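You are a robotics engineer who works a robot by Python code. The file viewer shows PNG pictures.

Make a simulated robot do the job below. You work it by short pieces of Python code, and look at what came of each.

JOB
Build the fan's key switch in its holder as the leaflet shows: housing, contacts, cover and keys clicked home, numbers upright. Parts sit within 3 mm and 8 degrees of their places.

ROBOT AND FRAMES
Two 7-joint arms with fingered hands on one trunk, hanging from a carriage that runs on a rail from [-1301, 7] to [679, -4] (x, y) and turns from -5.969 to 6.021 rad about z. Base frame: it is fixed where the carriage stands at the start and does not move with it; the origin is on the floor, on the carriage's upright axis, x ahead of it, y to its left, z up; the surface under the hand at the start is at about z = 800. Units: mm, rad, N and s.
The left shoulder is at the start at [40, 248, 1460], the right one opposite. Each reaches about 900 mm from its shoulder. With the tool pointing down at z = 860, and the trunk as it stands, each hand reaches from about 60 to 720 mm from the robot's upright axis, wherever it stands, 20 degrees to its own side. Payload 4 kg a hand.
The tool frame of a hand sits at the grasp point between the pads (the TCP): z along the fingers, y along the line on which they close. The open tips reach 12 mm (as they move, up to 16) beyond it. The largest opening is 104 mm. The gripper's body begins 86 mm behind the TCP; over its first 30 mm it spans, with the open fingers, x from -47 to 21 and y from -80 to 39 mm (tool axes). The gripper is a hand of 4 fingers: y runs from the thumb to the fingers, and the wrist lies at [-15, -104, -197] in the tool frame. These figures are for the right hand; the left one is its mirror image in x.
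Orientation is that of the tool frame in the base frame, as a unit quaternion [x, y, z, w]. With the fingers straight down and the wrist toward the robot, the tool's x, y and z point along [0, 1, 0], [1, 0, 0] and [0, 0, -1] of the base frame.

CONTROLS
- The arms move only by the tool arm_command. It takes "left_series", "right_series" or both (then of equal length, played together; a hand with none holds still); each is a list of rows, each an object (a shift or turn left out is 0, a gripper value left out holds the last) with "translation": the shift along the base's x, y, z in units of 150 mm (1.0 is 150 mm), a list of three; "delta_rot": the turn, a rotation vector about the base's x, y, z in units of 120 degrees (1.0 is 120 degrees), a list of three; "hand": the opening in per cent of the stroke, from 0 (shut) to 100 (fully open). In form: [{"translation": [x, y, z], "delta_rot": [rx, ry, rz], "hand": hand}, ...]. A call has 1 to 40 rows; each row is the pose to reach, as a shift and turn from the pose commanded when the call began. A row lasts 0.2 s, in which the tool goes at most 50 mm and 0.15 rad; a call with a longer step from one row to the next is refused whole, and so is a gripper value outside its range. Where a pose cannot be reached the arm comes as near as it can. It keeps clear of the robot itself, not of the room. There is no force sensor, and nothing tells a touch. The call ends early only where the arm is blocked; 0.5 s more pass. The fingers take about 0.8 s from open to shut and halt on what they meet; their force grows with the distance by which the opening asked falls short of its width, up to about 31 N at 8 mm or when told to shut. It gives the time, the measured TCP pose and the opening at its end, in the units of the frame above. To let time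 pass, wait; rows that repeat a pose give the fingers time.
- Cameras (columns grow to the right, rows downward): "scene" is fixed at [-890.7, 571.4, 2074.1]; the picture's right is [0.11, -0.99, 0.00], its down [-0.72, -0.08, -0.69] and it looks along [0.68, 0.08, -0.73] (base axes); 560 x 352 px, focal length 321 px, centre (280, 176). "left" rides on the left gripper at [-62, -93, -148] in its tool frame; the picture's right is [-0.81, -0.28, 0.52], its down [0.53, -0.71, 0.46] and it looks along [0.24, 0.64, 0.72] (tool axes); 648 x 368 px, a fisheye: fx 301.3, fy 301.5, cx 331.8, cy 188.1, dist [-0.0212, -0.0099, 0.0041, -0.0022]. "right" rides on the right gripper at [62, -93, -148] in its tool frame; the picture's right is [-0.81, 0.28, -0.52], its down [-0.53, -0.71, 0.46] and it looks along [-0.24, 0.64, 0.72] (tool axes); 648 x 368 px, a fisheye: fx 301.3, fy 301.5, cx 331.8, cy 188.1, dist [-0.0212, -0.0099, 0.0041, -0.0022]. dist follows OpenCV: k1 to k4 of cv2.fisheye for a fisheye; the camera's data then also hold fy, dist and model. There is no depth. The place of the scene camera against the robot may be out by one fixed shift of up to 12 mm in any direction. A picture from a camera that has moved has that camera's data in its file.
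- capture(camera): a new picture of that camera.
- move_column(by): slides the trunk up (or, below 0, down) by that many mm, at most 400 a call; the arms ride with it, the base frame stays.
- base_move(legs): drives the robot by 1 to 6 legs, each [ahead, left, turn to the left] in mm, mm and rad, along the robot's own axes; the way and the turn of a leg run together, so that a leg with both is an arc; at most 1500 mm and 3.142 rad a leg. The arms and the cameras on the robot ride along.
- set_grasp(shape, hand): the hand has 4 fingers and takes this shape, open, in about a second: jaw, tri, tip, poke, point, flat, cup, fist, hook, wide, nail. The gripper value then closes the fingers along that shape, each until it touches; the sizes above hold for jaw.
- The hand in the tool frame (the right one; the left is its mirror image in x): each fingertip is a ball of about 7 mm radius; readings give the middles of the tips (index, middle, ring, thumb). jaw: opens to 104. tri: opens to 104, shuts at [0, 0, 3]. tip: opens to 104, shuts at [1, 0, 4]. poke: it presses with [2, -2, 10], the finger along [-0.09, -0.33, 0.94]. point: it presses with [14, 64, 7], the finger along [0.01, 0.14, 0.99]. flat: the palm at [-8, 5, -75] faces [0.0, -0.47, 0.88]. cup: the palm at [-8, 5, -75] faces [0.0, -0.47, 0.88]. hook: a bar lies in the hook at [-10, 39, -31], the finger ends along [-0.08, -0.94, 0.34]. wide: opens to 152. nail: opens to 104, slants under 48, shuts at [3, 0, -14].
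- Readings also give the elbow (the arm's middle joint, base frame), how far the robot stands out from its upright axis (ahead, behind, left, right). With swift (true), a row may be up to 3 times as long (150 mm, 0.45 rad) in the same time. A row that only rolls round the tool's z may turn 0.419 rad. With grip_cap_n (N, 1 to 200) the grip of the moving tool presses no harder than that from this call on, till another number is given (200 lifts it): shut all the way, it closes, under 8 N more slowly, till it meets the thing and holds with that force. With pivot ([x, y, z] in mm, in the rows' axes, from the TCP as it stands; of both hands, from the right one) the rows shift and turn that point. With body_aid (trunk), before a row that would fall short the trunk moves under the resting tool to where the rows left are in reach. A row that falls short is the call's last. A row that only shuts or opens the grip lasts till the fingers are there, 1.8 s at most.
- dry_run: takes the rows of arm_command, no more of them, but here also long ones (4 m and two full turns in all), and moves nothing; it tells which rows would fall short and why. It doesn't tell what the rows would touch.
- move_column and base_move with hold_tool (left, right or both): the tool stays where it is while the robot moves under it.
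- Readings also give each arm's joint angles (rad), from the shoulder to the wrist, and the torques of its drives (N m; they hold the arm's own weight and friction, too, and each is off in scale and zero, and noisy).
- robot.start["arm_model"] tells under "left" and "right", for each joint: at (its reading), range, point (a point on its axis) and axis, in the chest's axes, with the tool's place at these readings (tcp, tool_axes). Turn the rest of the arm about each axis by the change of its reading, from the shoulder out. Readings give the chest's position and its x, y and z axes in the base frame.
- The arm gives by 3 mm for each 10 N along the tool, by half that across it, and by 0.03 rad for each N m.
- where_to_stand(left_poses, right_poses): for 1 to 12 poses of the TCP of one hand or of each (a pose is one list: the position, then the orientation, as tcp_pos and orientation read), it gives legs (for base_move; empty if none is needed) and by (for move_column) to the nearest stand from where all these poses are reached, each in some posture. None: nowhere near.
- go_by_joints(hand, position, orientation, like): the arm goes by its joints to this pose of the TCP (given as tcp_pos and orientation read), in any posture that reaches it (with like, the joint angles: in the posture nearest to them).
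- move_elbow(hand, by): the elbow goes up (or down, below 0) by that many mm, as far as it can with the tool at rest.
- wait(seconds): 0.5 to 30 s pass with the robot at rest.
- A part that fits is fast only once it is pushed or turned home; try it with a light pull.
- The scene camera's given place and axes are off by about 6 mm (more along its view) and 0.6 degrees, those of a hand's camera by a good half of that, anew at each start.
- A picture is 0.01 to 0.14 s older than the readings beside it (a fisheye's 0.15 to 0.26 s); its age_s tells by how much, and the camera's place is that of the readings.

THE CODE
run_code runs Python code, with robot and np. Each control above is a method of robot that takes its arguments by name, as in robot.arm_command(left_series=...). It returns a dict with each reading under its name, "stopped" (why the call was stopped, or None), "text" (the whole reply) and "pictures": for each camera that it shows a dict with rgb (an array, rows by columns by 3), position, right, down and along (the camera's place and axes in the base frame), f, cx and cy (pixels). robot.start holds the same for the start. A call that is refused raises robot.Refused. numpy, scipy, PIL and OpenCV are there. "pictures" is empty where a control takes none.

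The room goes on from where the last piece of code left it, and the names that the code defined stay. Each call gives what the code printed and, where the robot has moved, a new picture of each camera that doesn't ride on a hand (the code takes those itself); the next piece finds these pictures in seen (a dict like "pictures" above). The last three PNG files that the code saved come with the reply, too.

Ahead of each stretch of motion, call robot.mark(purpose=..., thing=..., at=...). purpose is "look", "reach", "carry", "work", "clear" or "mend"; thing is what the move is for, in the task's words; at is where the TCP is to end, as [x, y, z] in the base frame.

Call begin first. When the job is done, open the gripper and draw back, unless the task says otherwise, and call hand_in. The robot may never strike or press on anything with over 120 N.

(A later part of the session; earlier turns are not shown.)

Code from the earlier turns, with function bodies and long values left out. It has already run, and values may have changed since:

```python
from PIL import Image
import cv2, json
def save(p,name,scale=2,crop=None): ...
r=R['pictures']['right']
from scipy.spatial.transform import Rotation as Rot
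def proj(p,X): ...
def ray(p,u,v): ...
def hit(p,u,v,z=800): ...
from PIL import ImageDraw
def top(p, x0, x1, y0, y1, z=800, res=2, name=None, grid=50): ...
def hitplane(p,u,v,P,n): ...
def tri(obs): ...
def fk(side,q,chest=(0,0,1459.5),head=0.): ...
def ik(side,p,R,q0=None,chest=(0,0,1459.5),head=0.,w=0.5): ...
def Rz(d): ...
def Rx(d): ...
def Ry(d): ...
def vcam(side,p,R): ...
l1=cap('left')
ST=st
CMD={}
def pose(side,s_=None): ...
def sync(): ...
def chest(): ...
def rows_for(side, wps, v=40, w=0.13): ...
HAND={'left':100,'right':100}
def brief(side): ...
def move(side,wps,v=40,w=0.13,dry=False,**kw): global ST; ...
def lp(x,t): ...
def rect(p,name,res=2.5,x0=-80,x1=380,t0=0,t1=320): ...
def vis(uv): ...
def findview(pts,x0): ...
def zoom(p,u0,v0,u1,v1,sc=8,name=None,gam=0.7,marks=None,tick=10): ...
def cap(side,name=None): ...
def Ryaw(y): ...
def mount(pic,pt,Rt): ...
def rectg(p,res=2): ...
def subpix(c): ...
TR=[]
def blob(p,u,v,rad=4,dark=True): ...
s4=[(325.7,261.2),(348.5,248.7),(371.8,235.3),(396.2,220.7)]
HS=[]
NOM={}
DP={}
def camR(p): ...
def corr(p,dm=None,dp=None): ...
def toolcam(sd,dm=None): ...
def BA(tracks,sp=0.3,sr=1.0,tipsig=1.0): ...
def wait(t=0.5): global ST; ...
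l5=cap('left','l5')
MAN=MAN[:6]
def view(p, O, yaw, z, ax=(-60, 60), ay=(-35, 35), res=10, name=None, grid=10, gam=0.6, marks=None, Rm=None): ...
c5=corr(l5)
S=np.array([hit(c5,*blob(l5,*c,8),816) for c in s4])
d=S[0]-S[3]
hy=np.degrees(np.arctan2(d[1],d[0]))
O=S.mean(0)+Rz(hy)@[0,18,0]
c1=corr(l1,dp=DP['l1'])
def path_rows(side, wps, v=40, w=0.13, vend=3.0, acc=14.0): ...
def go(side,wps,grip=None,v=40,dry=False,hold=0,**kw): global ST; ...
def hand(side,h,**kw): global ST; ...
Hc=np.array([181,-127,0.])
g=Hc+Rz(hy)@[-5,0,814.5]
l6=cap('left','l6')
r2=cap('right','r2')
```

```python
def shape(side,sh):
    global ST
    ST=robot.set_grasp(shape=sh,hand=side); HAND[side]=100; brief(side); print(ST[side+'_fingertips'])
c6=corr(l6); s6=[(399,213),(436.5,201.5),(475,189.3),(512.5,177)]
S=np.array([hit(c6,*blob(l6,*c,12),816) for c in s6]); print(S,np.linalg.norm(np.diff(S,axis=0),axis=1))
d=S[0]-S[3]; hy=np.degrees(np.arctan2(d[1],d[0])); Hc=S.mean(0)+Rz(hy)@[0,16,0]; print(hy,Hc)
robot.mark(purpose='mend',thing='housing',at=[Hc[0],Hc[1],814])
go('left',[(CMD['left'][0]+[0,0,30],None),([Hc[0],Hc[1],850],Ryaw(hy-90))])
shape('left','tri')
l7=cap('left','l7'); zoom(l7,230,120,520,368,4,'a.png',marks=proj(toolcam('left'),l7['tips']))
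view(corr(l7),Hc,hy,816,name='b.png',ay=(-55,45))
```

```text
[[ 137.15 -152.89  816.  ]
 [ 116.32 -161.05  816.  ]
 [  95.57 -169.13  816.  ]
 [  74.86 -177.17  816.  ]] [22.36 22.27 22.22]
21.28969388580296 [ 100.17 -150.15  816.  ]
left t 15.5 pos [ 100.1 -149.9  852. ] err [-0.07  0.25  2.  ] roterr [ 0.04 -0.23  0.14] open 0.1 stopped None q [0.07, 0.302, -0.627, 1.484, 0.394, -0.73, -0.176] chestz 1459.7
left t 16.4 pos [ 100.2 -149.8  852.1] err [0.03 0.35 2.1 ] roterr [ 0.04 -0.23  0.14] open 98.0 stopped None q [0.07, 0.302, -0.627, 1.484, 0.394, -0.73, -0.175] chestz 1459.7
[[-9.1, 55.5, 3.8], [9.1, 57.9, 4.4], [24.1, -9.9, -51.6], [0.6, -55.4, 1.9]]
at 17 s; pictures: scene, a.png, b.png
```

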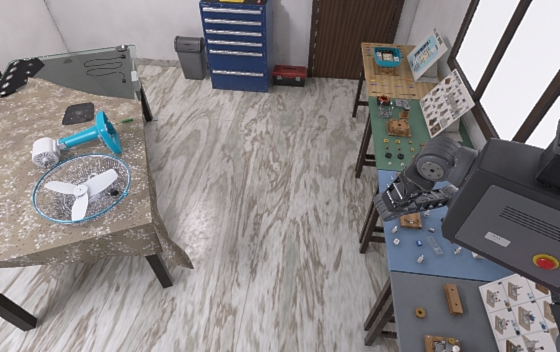

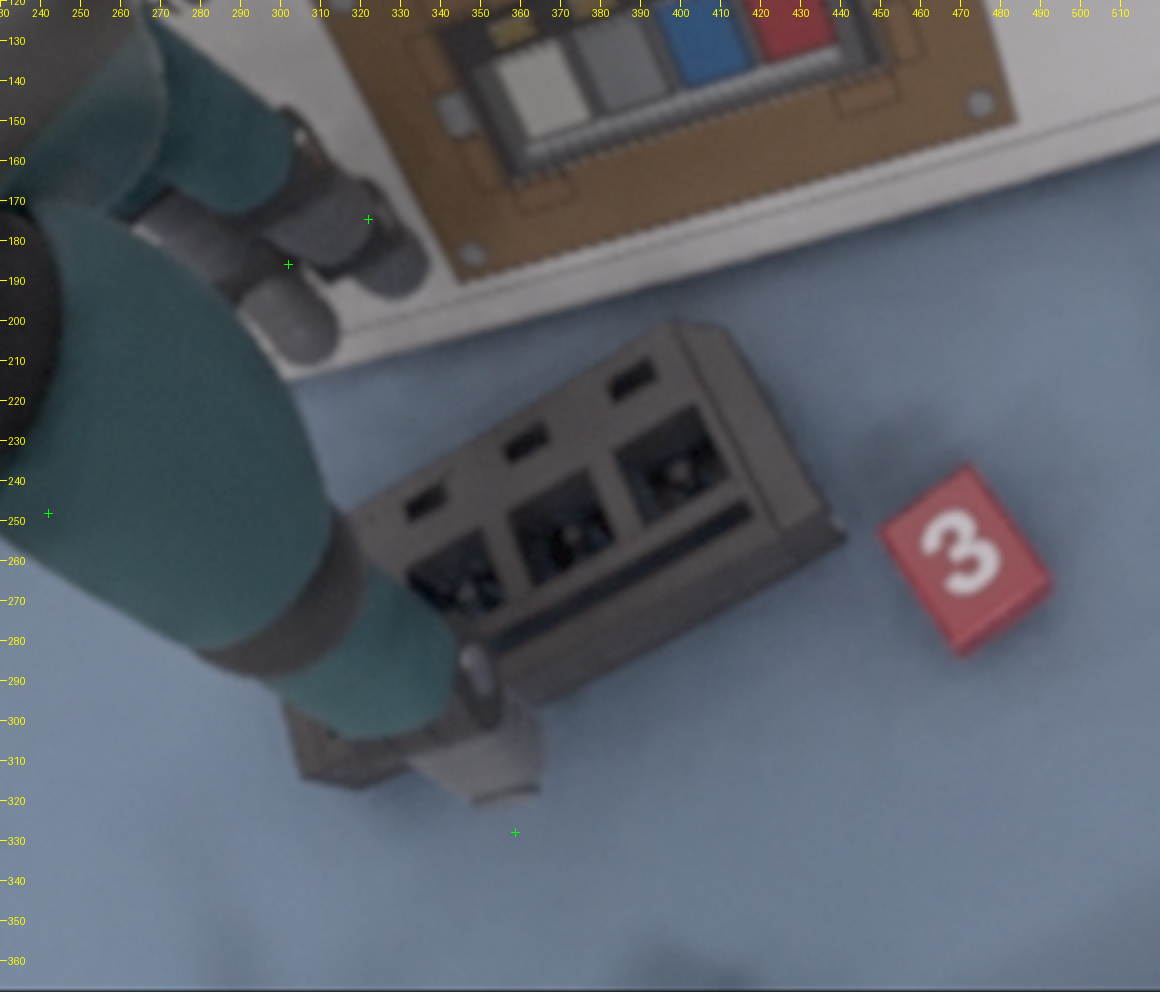

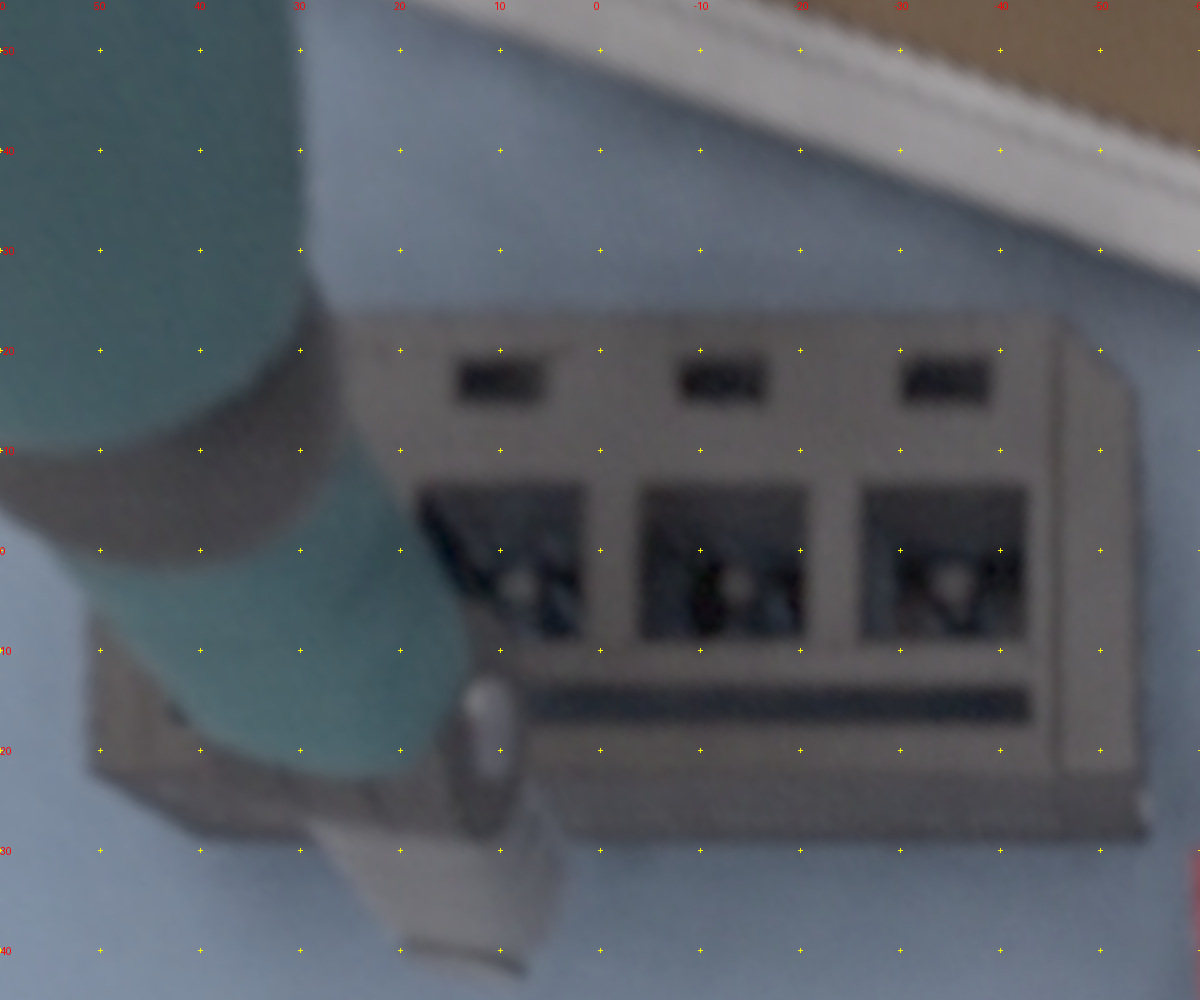

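```python
g=Hc+Rz(hy)@[-1.2,-.7,0]; g[2]=812.3
go('left',[(g+[0,0,25],None,56,5),(g,None,None,12)])
l8=cap('left','l8')
hand('left',0,grip_cap_n=7)
l9=cap('left','l9')
zoom(l8,260,140,480,340,5,'a.png',marks=proj(toolcam('left'),l8['tips']));zoom(l9,260,140,480,340,5,'b.png',marks=proj(toolcam('left'),l9['tips']))
```

```text
left t 20.0 pos [ 100.  -151.9  813.5] err [ 0.7  -0.66  1.2 ] roterr [ 0.15 -0.2   0.14] open 57.5 stopped None q [0.099, 0.265, -0.651, 1.332, 0.415, -0.627, -0.216] chestz 1459.7
left t 21.7 pos [  99.9 -152.   813.8] err [ 0.6  -0.76  1.5 ] roterr [ 0.04 -0.23  0.14] open 39.1 stopped None q [0.098, 0.265, -0.651, 1.333, 0.415, -0.625, -0.216] chestz 1459.7
[[-8.7, 23.9, 3.4], [8.7, 23.6, 4.0], [24.1, -7.2, -59.5], [0.0, -33.3, 3.0]]
at 22 s; pictures: scene, a.png, b.png
```

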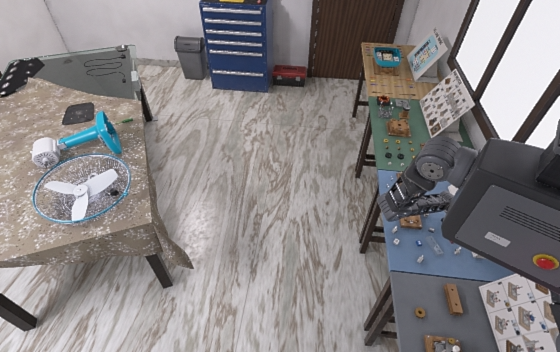

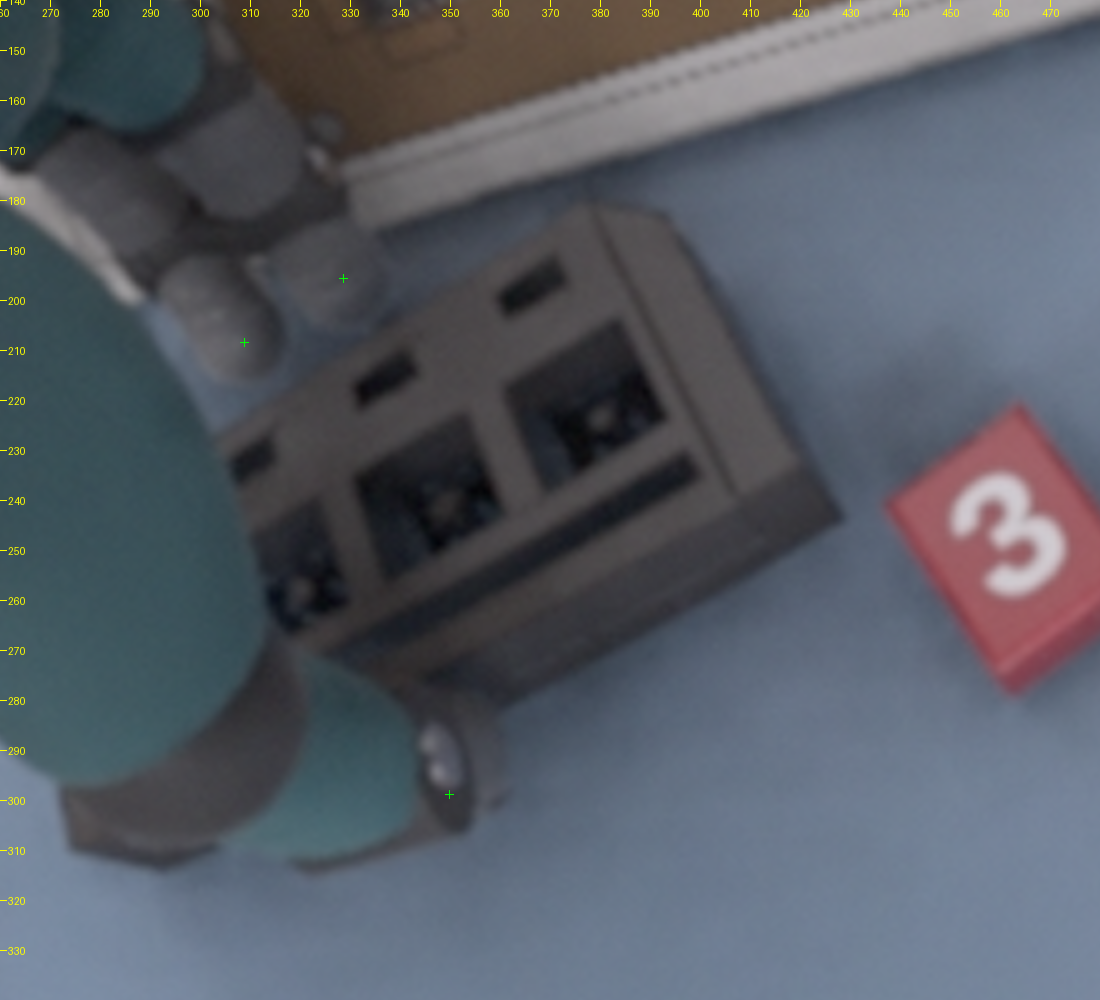

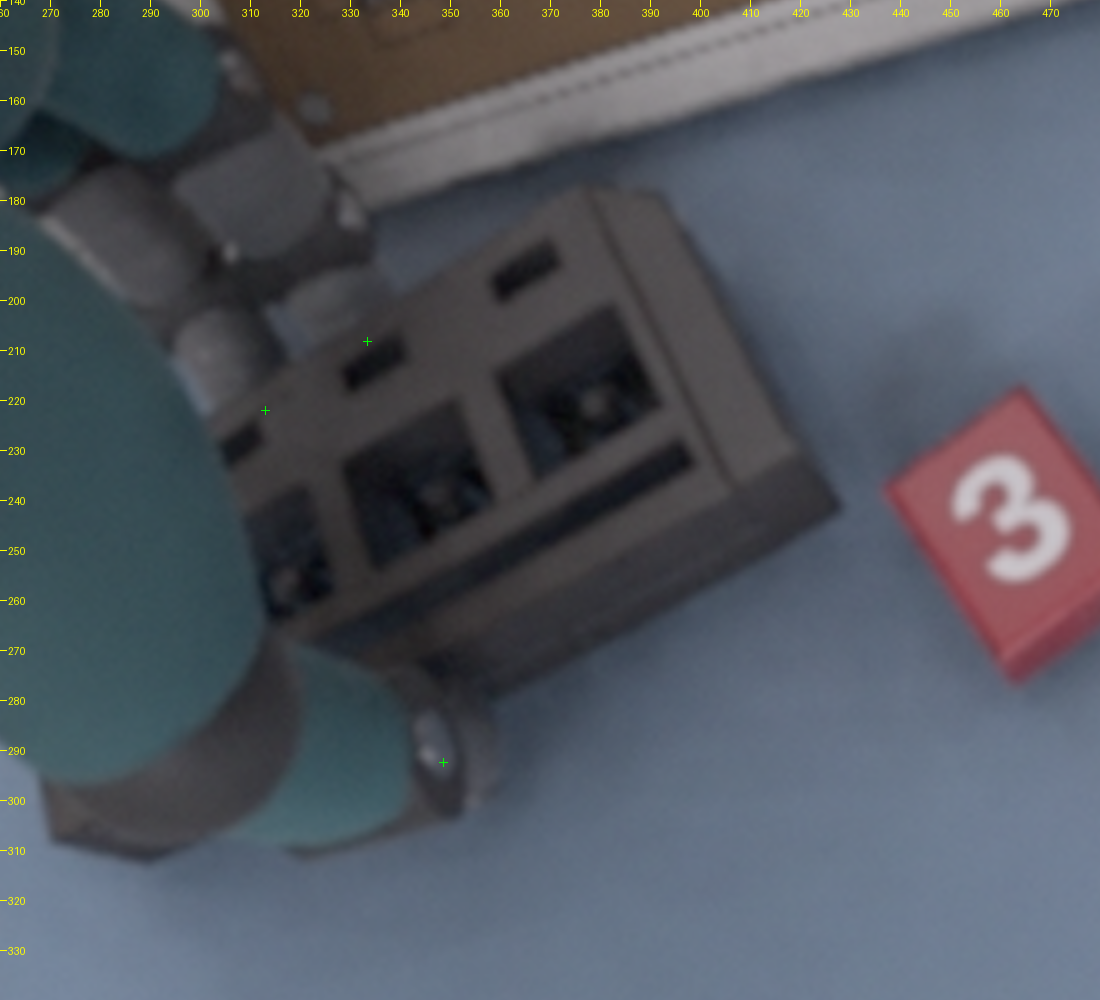

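```python
tc=toolcam('left')
def hitz(c,u,v,z): return hit(c,u,v,z)
for zt in (-2.2,-5,-8):
    P=np.array([hit(tc,*blob(l9,*c,11),zt) for c in [(335,212.5),(365,194.3)]]); print(zt,P,np.linalg.norm(P[0]-P[1]),hit(tc,377,177.5,zt),hit(tc,406.7,236.7,zt))
s7=[(336.5,245.3),(361.5,230.6),(388,214.5)]
for k in (1,2,3):
    o=[(c6,*blob(l6,*s6[k],12)),(corr(l7),*blob(l7,*s7[k-1],9))]
    if k>1: o.append((corr(l9),*blob(l9,*[(335,212.5),(365,194.3)][k-2],11)))
    print(tri(o))
for p in (l5,l6,l7,l8,l9): print(mount(p,p['tp'],p['tR'])[0],np.degrees(Rot.from_matrix(mount(p,p['tp'],p['tR'])[1]@NOM['left'][1].T).as_rotvec()))
print(tc['position'])
```

```text
-2.2 [[-10.31  16.26  -2.2 ]
 [-32.59  15.84  -2.2 ]] 22.278826190521652 [-44.11  21.72  -2.2 ] [-43.9  -22.76  -2.2 ]
-5 [[-11.35  14.16  -5.  ]
 [-33.19  13.75  -5.  ]] 21.846229416839353 [-44.49  19.51  -5.  ] [-44.29 -24.11  -5.  ]
-8 [[-12.46  11.91  -8.  ]
 [-33.84  11.5   -8.  ]] 21.382732873608287 [-44.9   17.15  -8.  ] [-44.7  -25.55  -8.  ]
(array([ 117.49, -163.06,  812.64]), [array([-0., -1.]), array([0.2, 0.7])])
(array([  95.5 , -169.62,  816.16]), [array([ 0.2, -1. ]), array([-0.7,  1.1]), array([ 0.9, -0.4])])
(array([  74.87, -177.84,  815.57]), [array([ 0. , -0.8]), array([-0.7,  1.2]), array([ 0.9, -0.7])])
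[ -62.66  -91.73 -148.55] [-0.03 -0.   -0.04]
[ -62.5   -92.1  -148.25] [0.01 0.04 0.09]
[ -64.25  -91.73 -146.82] [0.05 0.02 0.09]
[ -62.42  -93.25 -147.96] [-0.06 -0.01  0.05]
[ -62.62  -93.13 -148.02] [-0.02  0.01  0.05]
[ -63.64  -92.   -146.4 ]
at 22 s; pictures: none, as the robot has not moved
```

```python
wait(); brief('left'); print(ST['left_fingertips'])
l10=cap('left','l10'); zoom(l10,260,140,480,340,5,'b.png',marks=proj(toolcam('left'),l10['tips']))
```

```text
left t 22.2 pos [  99.8 -152.   813.8] err [ 0.5  -0.76  1.5 ] roterr [ 0.04 -0.23  0.14] open 39.2 stopped None q [0.098, 0.265, -0.651, 1.335, 0.415, -0.625, -0.216] chestz 1459.7
[[-8.7, 23.9, 3.4], [8.7, 23.6, 4.0], [24.6, -6.4, -65.2], [0.0, -33.3, 3.0]]
at 22 s; pictures: scene, b.png
```

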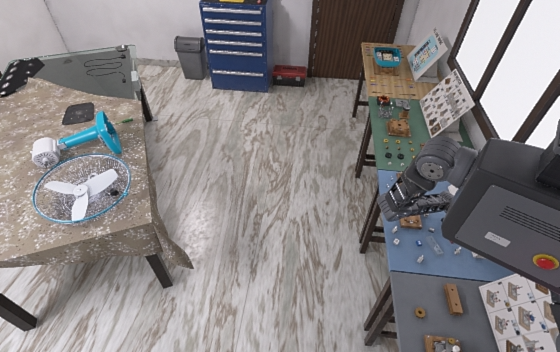

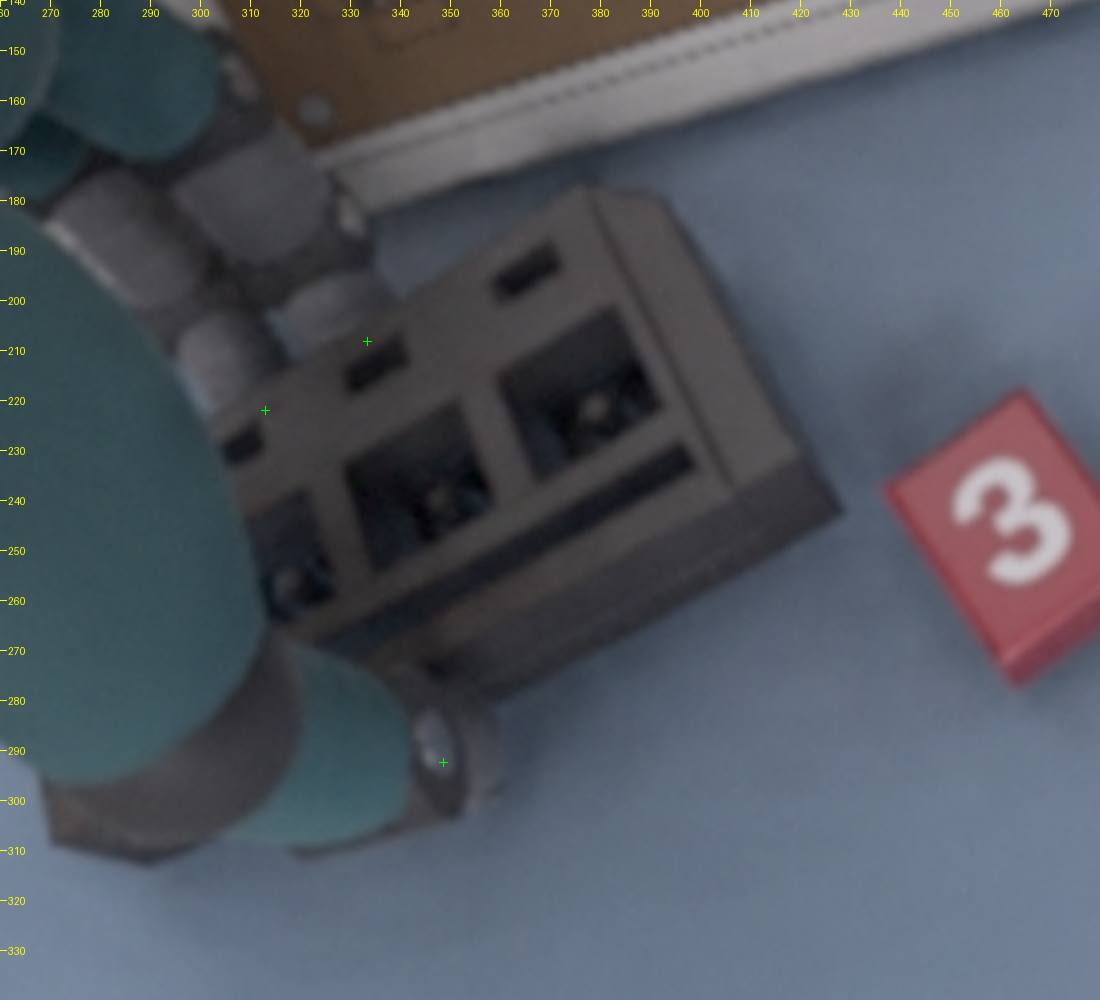

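```python
robot.mark(purpose='carry',thing='housing',at=[149.3,44.3,830])
p=CMD['left'][0]
go('left',[(p+[0,0,20],None,None,10),(p+[2,15,58],None),([149.3,35,870],Ryaw(-90)),([149.3,44.3,853],None)])
wait(); l11=cap('left','l11'); print(ST['left_fingertips'],ST['left_opening'])
zoom(l11,220,120,520,368,4,'a.png')
view(corr(l11),[149.3,44.3],0,816,ax=(-90,90),ay=(-60,60),res=6.5,name='b.png')
```

```text
left t 24.6 pos [148.2  43.2 853.6] err [-1.1 -1.1  0.6] roterr [ 0.23 -0.11 -0.11] open 38.8 stopped None q [0.044, 0.826, -0.658, 1.524, 1.36, -0.661, -1.038] chestz 1459.7
[[-8.7, 23.9, 3.4], [8.7, 23.6, 4.0], [25.3, -5.0, -65.6], [0.0, -33.3, 3.0]] 38.8
at 25 s; pictures: scene, a.png, b.png
```

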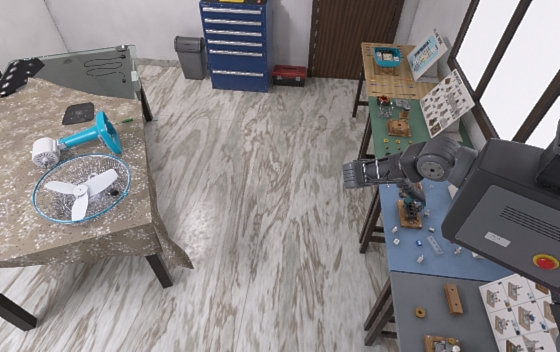

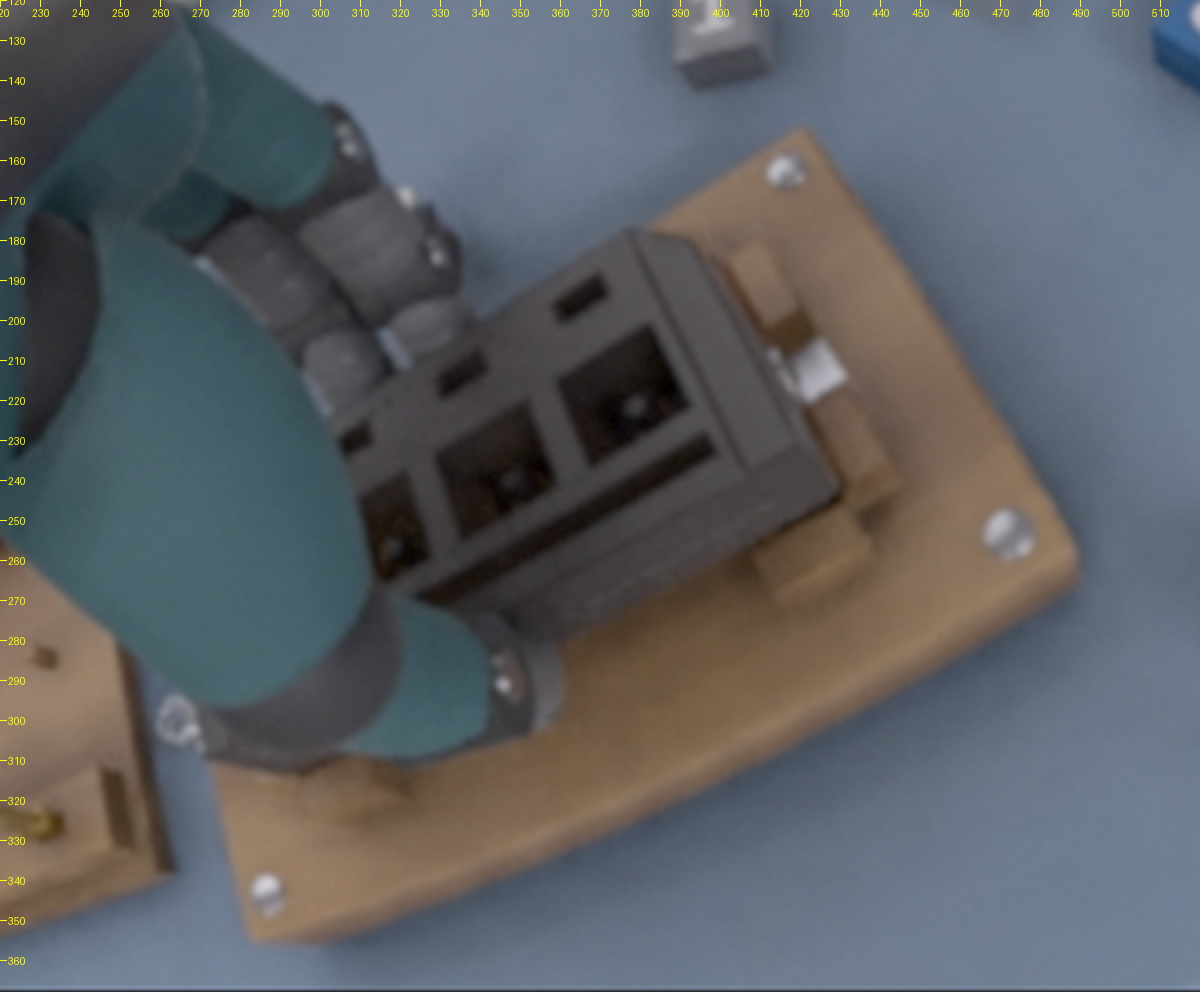

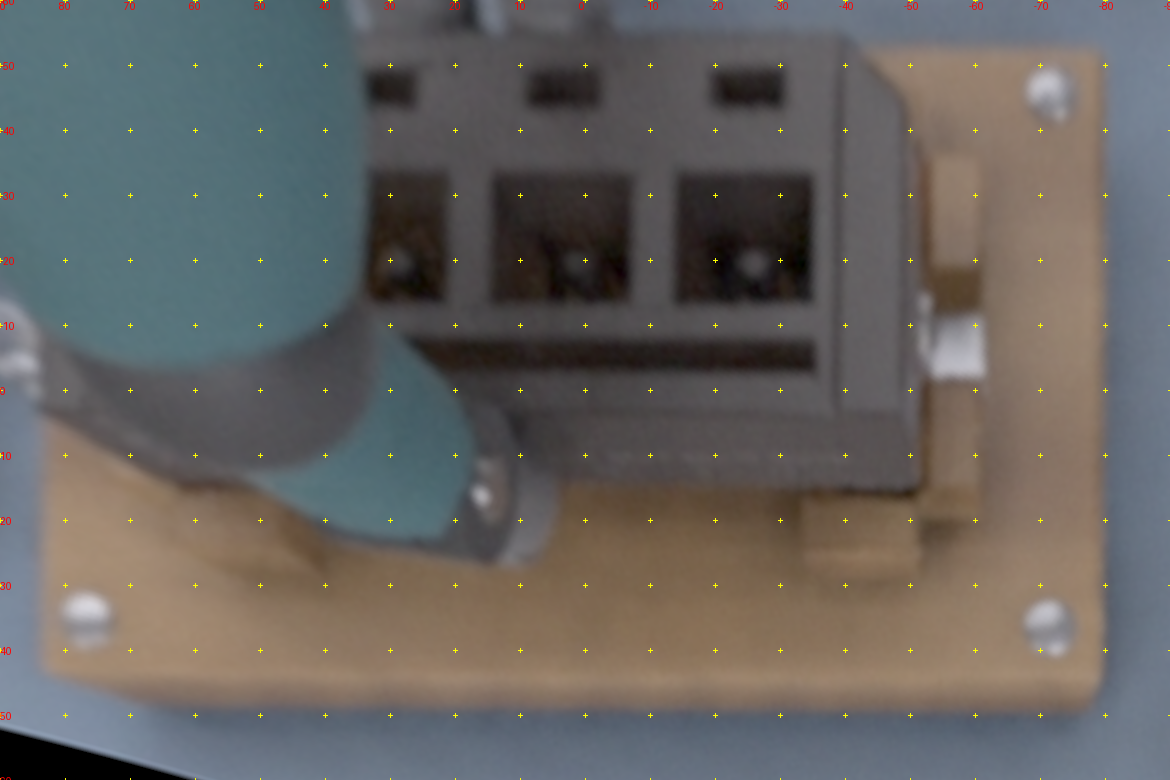

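```python
p=CMD['left'][0]
go('left',[(p+[2.2,-2.6,-7],None,None,6)],hold=2)
l12=cap('left','l12'); c=corr(l12); print(c['position'])
view(c,[149.3,44.3],0,827,ax=(-80,90),ay=(-55,50),res=7,name='b.png')
view(c,[149.3,44.3],0,l12['tp'][2]+2.2,ax=(-80,90),ay=(-55,50),res=7,name='a.png')
```

```text
left t 26.2 pos [150.9  40.1 845.7] err [-0.6 -1.6 -0.3] roterr [ 0.11 -0.11 -0.11] open 39.2 stopped None q [0.056, 0.805, -0.661, 1.492, 1.363, -0.661, -1.058] chestz 1459.7
[ 86.33 133.41 993.28]
at 26 s; pictures: scene, b.png, a.png
```

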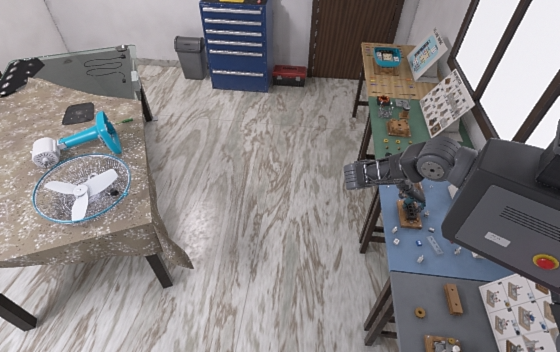

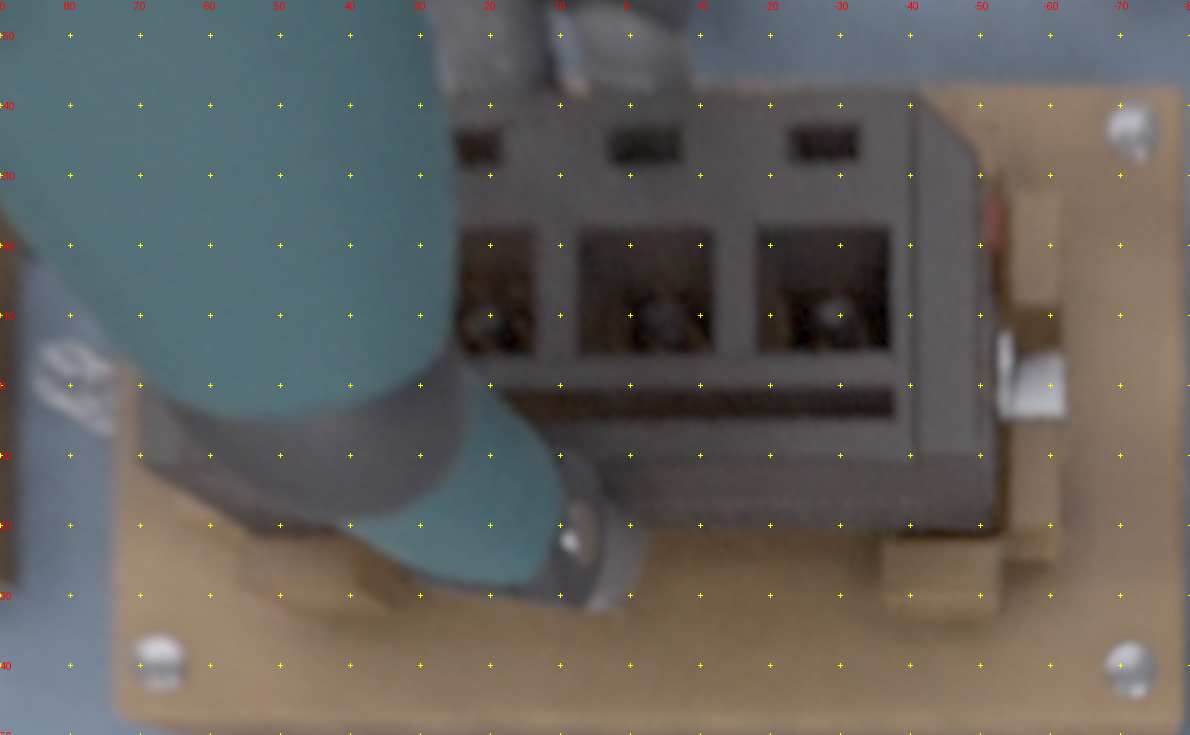

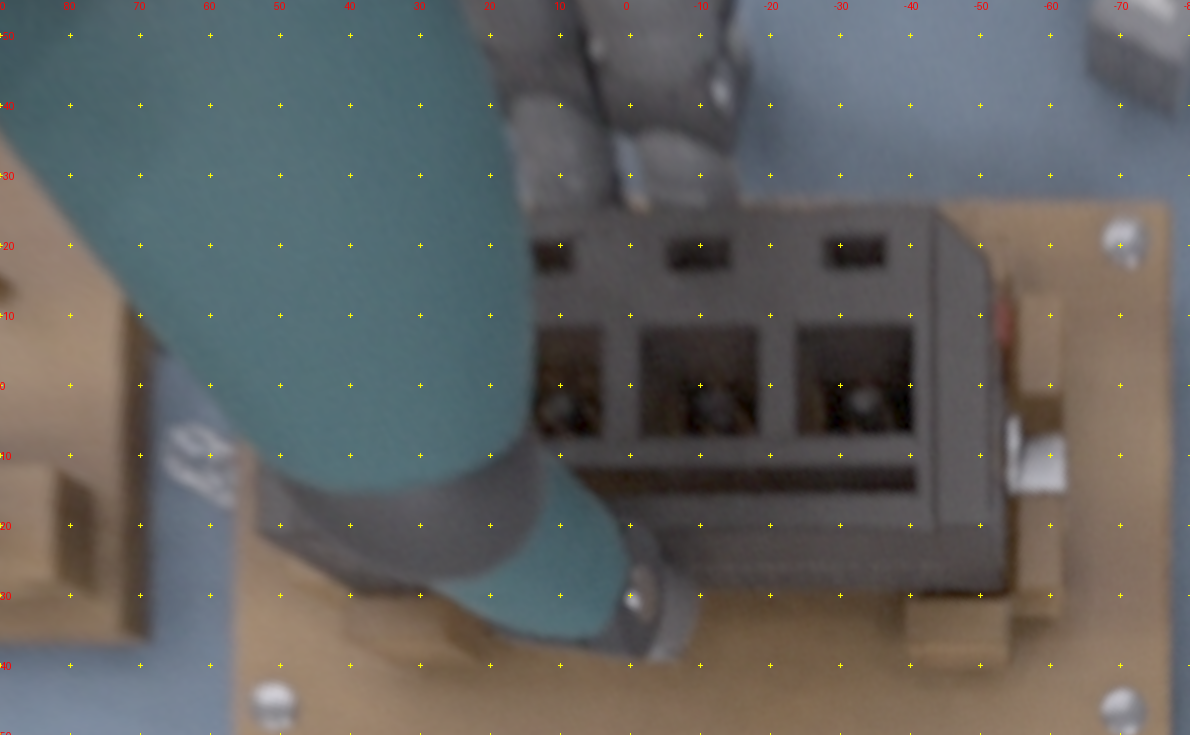

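```python
robot.mark(purpose='work',thing='housing',at=[151,41,832])
p=CMD['left'][0]
go('left',[(p+[0,0,-14.5],None,0,4)],hold=2,grip_cap_n=16)
print(ST['left_fingertips'],ST['left_joint torques'])
l13=cap('left','l13'); c=corr(l13); print(c['position'])
view(c,[149.3,44.3],0,838,ax=(-80,90),ay=(-55,50),res=7,name='b.png')
r3=cap('right','r3'); zoom(r3,20,60,140,190,8,'a.png')
```

```text
left t 27.4 pos [151.7  39.3 839.2] err [ 0.2 -2.4  7.7] roterr [ 0.11  0.   -0.11] open 38.5 stopped None q [0.063, 0.784, -0.665, 1.459, 1.374, -0.658, -1.087] chestz 1459.8
[[-10.1, 23.5, 4.0], [8.0, 23.2, 2.2], [24.7, -4.3, -66.4], [-0.9, -33.5, 2.7]] [6.3, 9.13, 3.17, 0.14, -1.07, 0.69, -0.23]
[ 88.13 131.61 985.48]
at 27 s; pictures: scene, b.png, a.png
```

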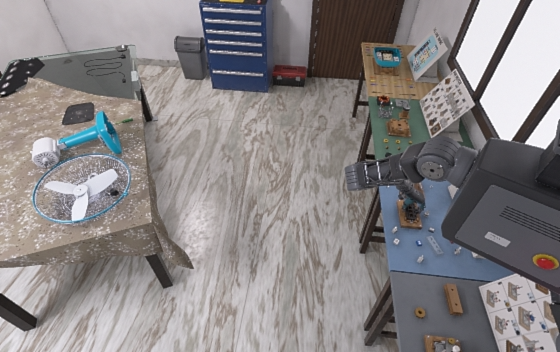

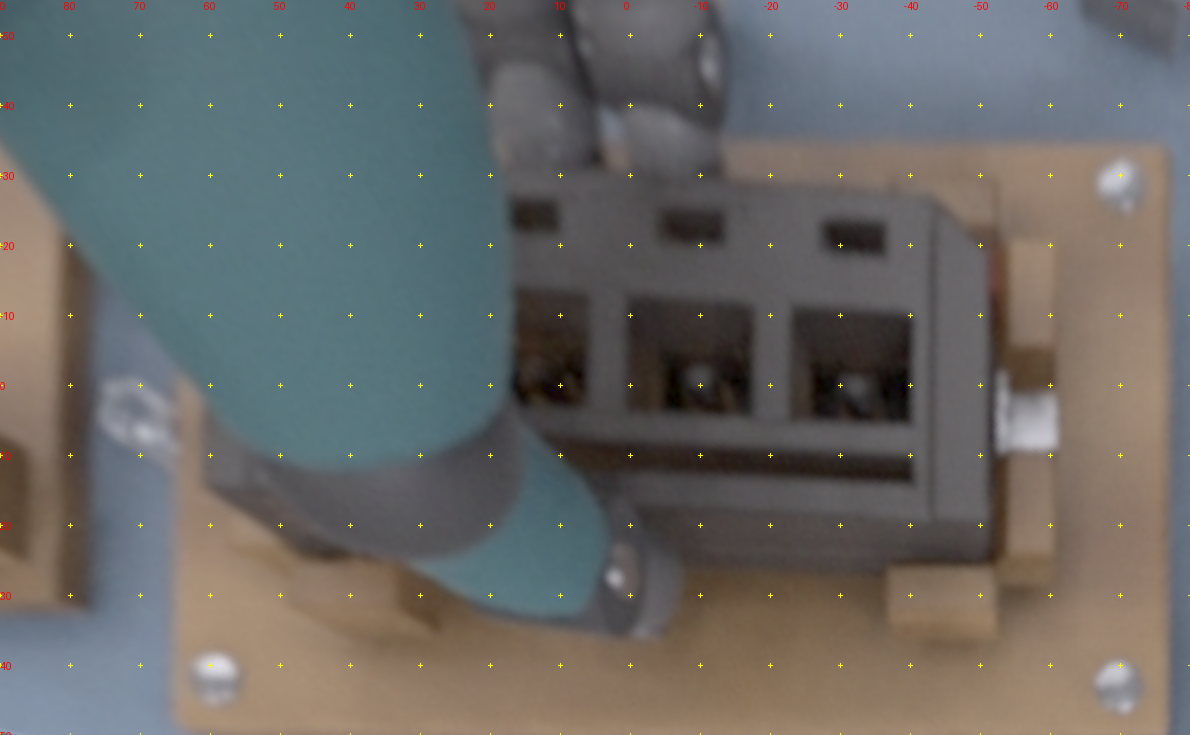

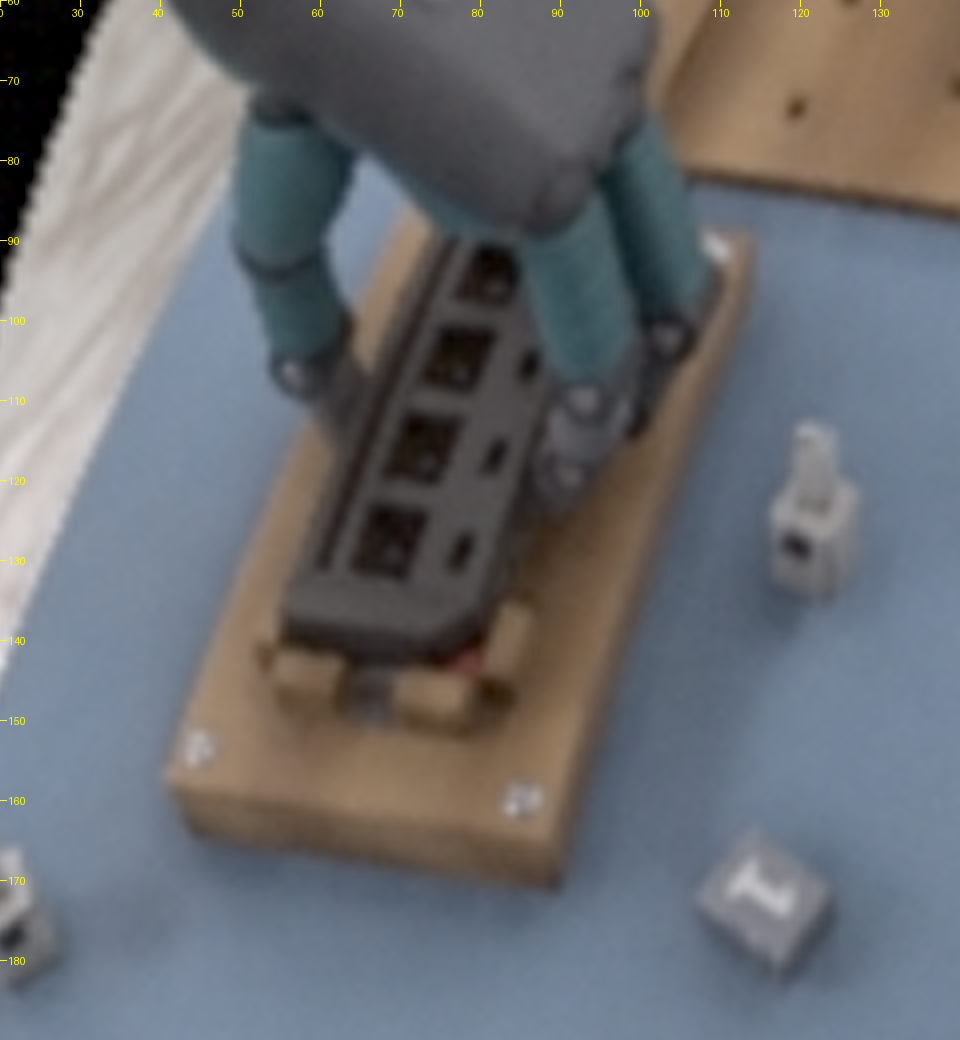

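```python
robot.mark(purpose='mend',thing='housing',at=[150,41,834])
p=CMD['left'][0]
go('left',[(p+[0,0,8],None,0,4),(p+[-2,.8,8],None,0,2),(p+[-2,.8,0],None,0,3)],hold=2)
print(ST['left_fingertips'],ST['left_joint torques'])
l14=cap('left','l14'); c=corr(l14); print(c['position'])
view(c,[149.3,44.3],0,838,ax=(-80,90),ay=(-55,50),res=7,name='b.png')
```

```text
left t 29.1 pos [150.8  40.5 835.7] err [ 1.3 -2.   4.2] roterr [ 0.   -0.23  0.11] open 37.9 stopped None q [0.054, 0.782, -0.661, 1.454, 1.382, -0.648, -1.103] chestz 1459.8
[[-10.1, 23.5, 4.0], [8.0, 24.3, 3.8], [24.7, -4.3, -66.4], [-0.7, -31.9, 2.9]] [6.31, 9.86, 3.9, 2.1, -0.48, -0.15, -0.12]
[ 87.63 133.1  981.48]
at 29 s; pictures: scene, b.png
```

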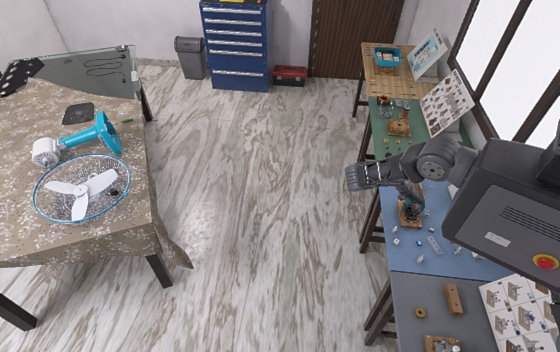

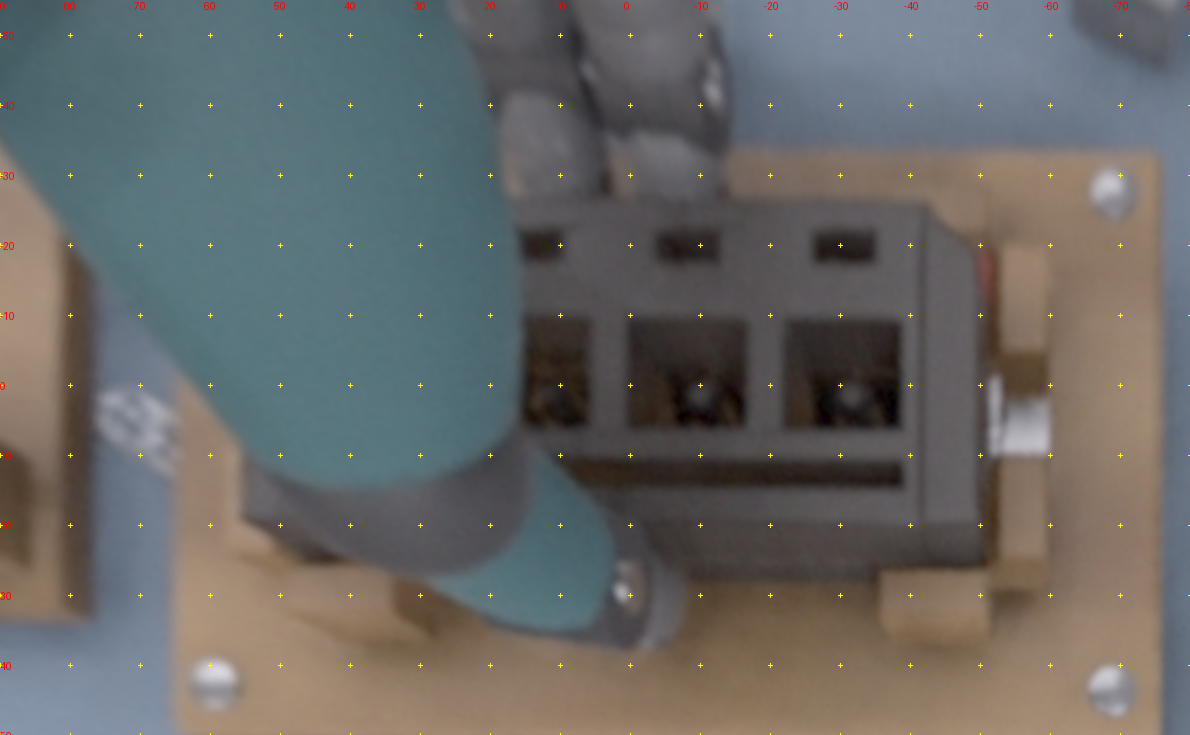

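```python
robot.mark(purpose='work',thing='housing',at=[150,41,838])
p=CMD['left'][0]
go('left',[(p+[0.5,0,-3],None,0,3)],hold=1); print(ST['left_joint torques'])
go('left',[(p+[0.5,0,7.5],None,0,4)],hold=2); print(ST['left_joint torques'],ST['left_fingertips'])
l15=cap('left','l15'); c=corr(l15); print(c['position'])
view(c,[149.3,44.3],0,838,ax=(-80,90),ay=(-55,50),res=7,name='b.png')
```

```text
left t 29.8 pos [149.8  40.6 835. ] err [-0.2 -1.9  6.5] roterr [ 0.   -0.11  0.11] open 38.2 stopped None q [0.058, 0.777, -0.661, 1.447, 1.386, -0.651, -1.107] chestz 1459.8
[6.05, 9.82, 3.43, 0.61, -0.87, 0.26, -0.21]
left t 30.9 pos [149.1  40.3 837.2] err [-0.9 -2.2 -1.8] roterr [ 0.   -0.23  0.11] open 36.9 stopped None q [0.051, 0.787, -0.66, 1.461, 1.379, -0.648, -1.094] chestz 1459.5
[8.11, 9.47, 5.77, 5.6, 0.69, -0.39, 0.02] [[-8.6, 24.3, 4.3], [8.0, 23.4, 4.2], [24.7, -4.3, -66.4], [0.1, -31.5, 2.7]]
[ 85.93 133.9  982.88]
at 31 s; pictures: scene, b.png
```

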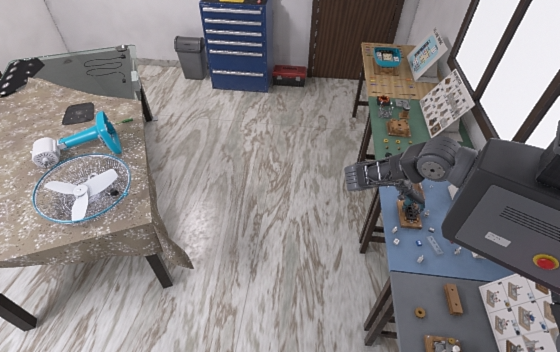

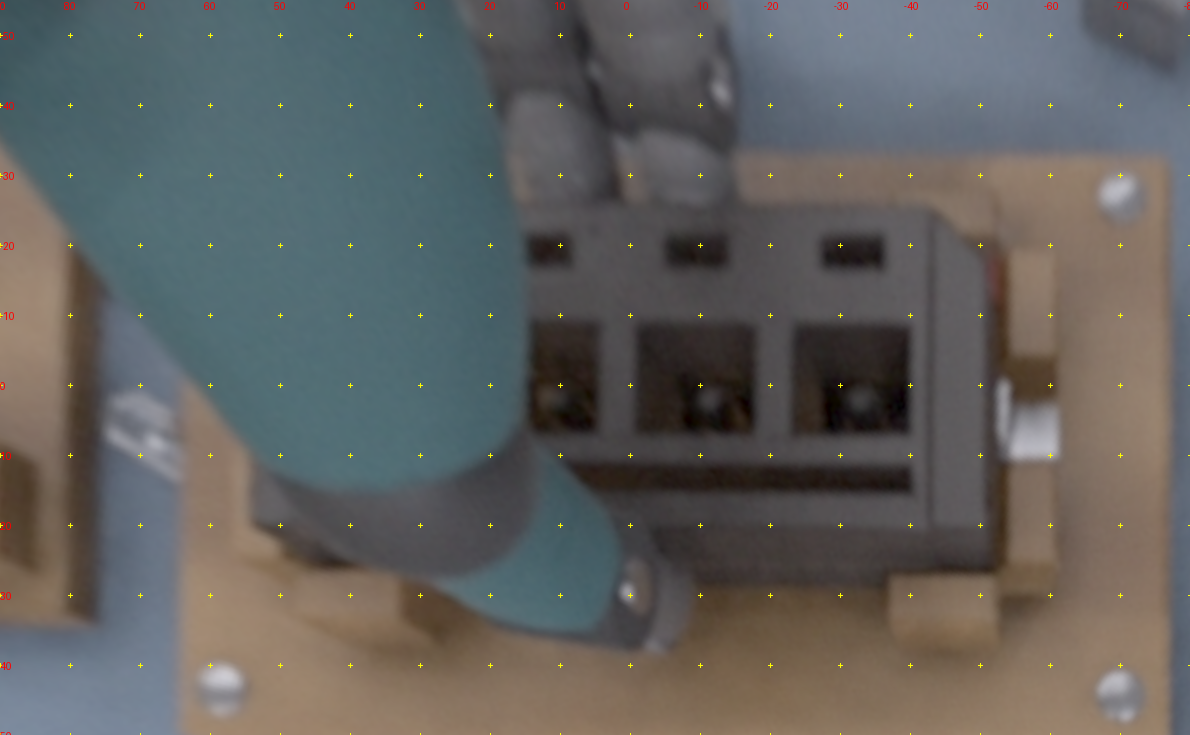

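```python
p=CMD['left'][0]
go('left',[(p+[0,0,2.5],None,0,3)],hold=2); print(ST['left_joint torques'],ST['left_fingertips'])
l16=cap('left','l16'); c=corr(l16); print(c['position'])
view(c,[149.3,44.3],0,838,ax=(-80,90),ay=(-55,50),res=7,name='b.png')
for q in (l14,l15,l16):
    c=corr(q); a=hit(c,*blob(q,*proj(c,[149.3-31.5,44.3-19.5,838]),11),838); b=hit(c,*blob(q,*proj(c,[149.3-70,44.3-27,838]),7,False),818.5); print(a,b,a-b)
```

```text
left t 31.7 pos [150.8  40.6 837. ] err [ 0.8 -1.9 -4.5] roterr [ 0.   -0.23  0.11] open 35.8 stopped None q [0.049, 0.791, -0.66, 1.464, 1.379, -0.649, -1.093] chestz 1459.5
[9.47, 10.04, 6.62, 7.16, 1.04, -0.53, 0.12] [[-8.6, 24.3, 4.3], [8.3, 25.1, 4.2], [24.7, -4.3, -66.4], [0.1, -31.5, 2.7]]
[ 86.53 133.   984.18]
[118.75  24.66 838.  ] [ 80.23  -0.33 818.5 ] [38.53 24.99 19.5 ]
[117.5   25.41 838.  ] [ 79.     0.59 818.5 ] [38.5  24.82 19.5 ]
[118.64  23.53 838.  ] [ 79.98  -1.3  818.5 ] [38.66 24.83 19.5 ]
at 32 s; pictures: scene, b.png
```

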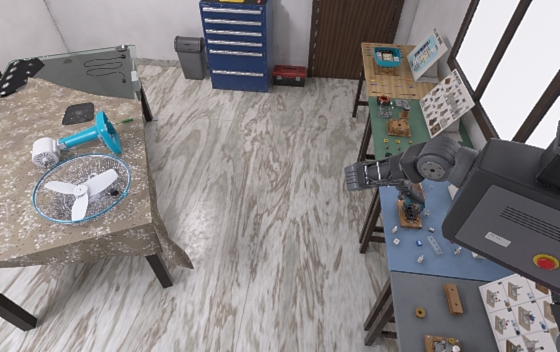

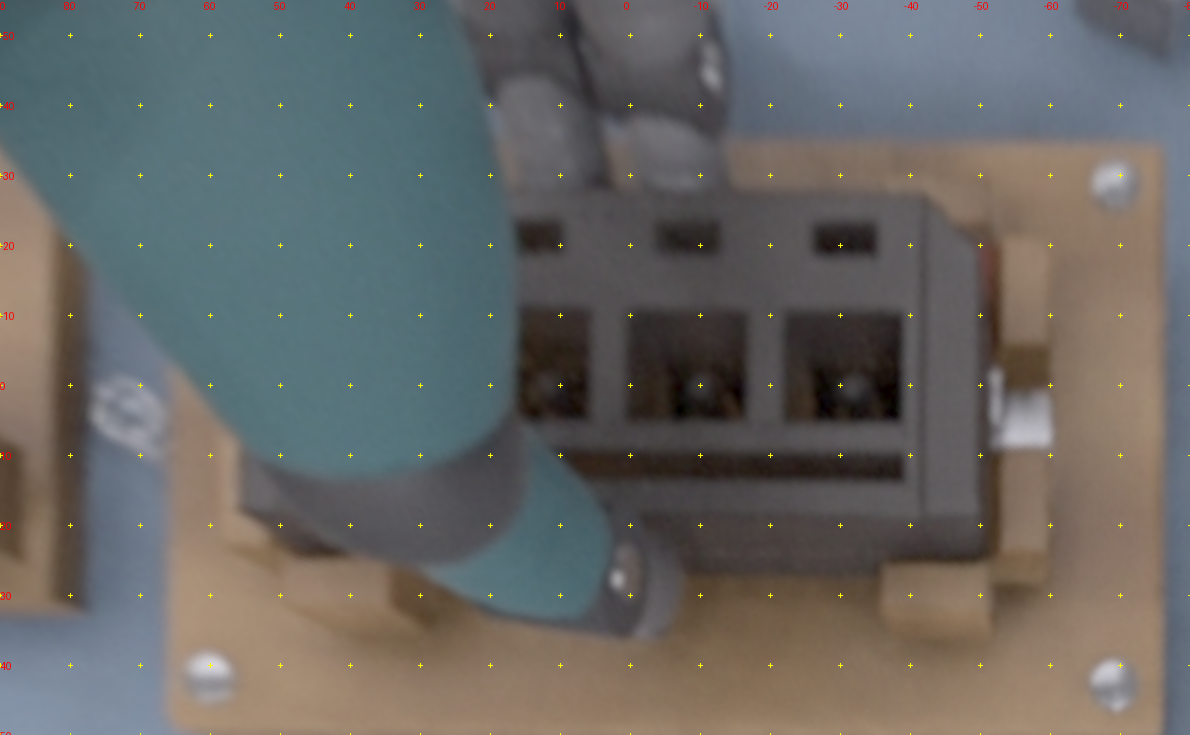

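```python
top(corr(r,dp=DP['r']),240,460,-80,90,z=815,res=5.5,name='a.png',grid=20)
top(corr(l1,dp=DP['l1']),240,460,-80,90,z=815,res=5.5,name='b.png',grid=20)
save(l11,'l.png')
```

```text
at 32 s; pictures: a.png, b.png, l.png
```

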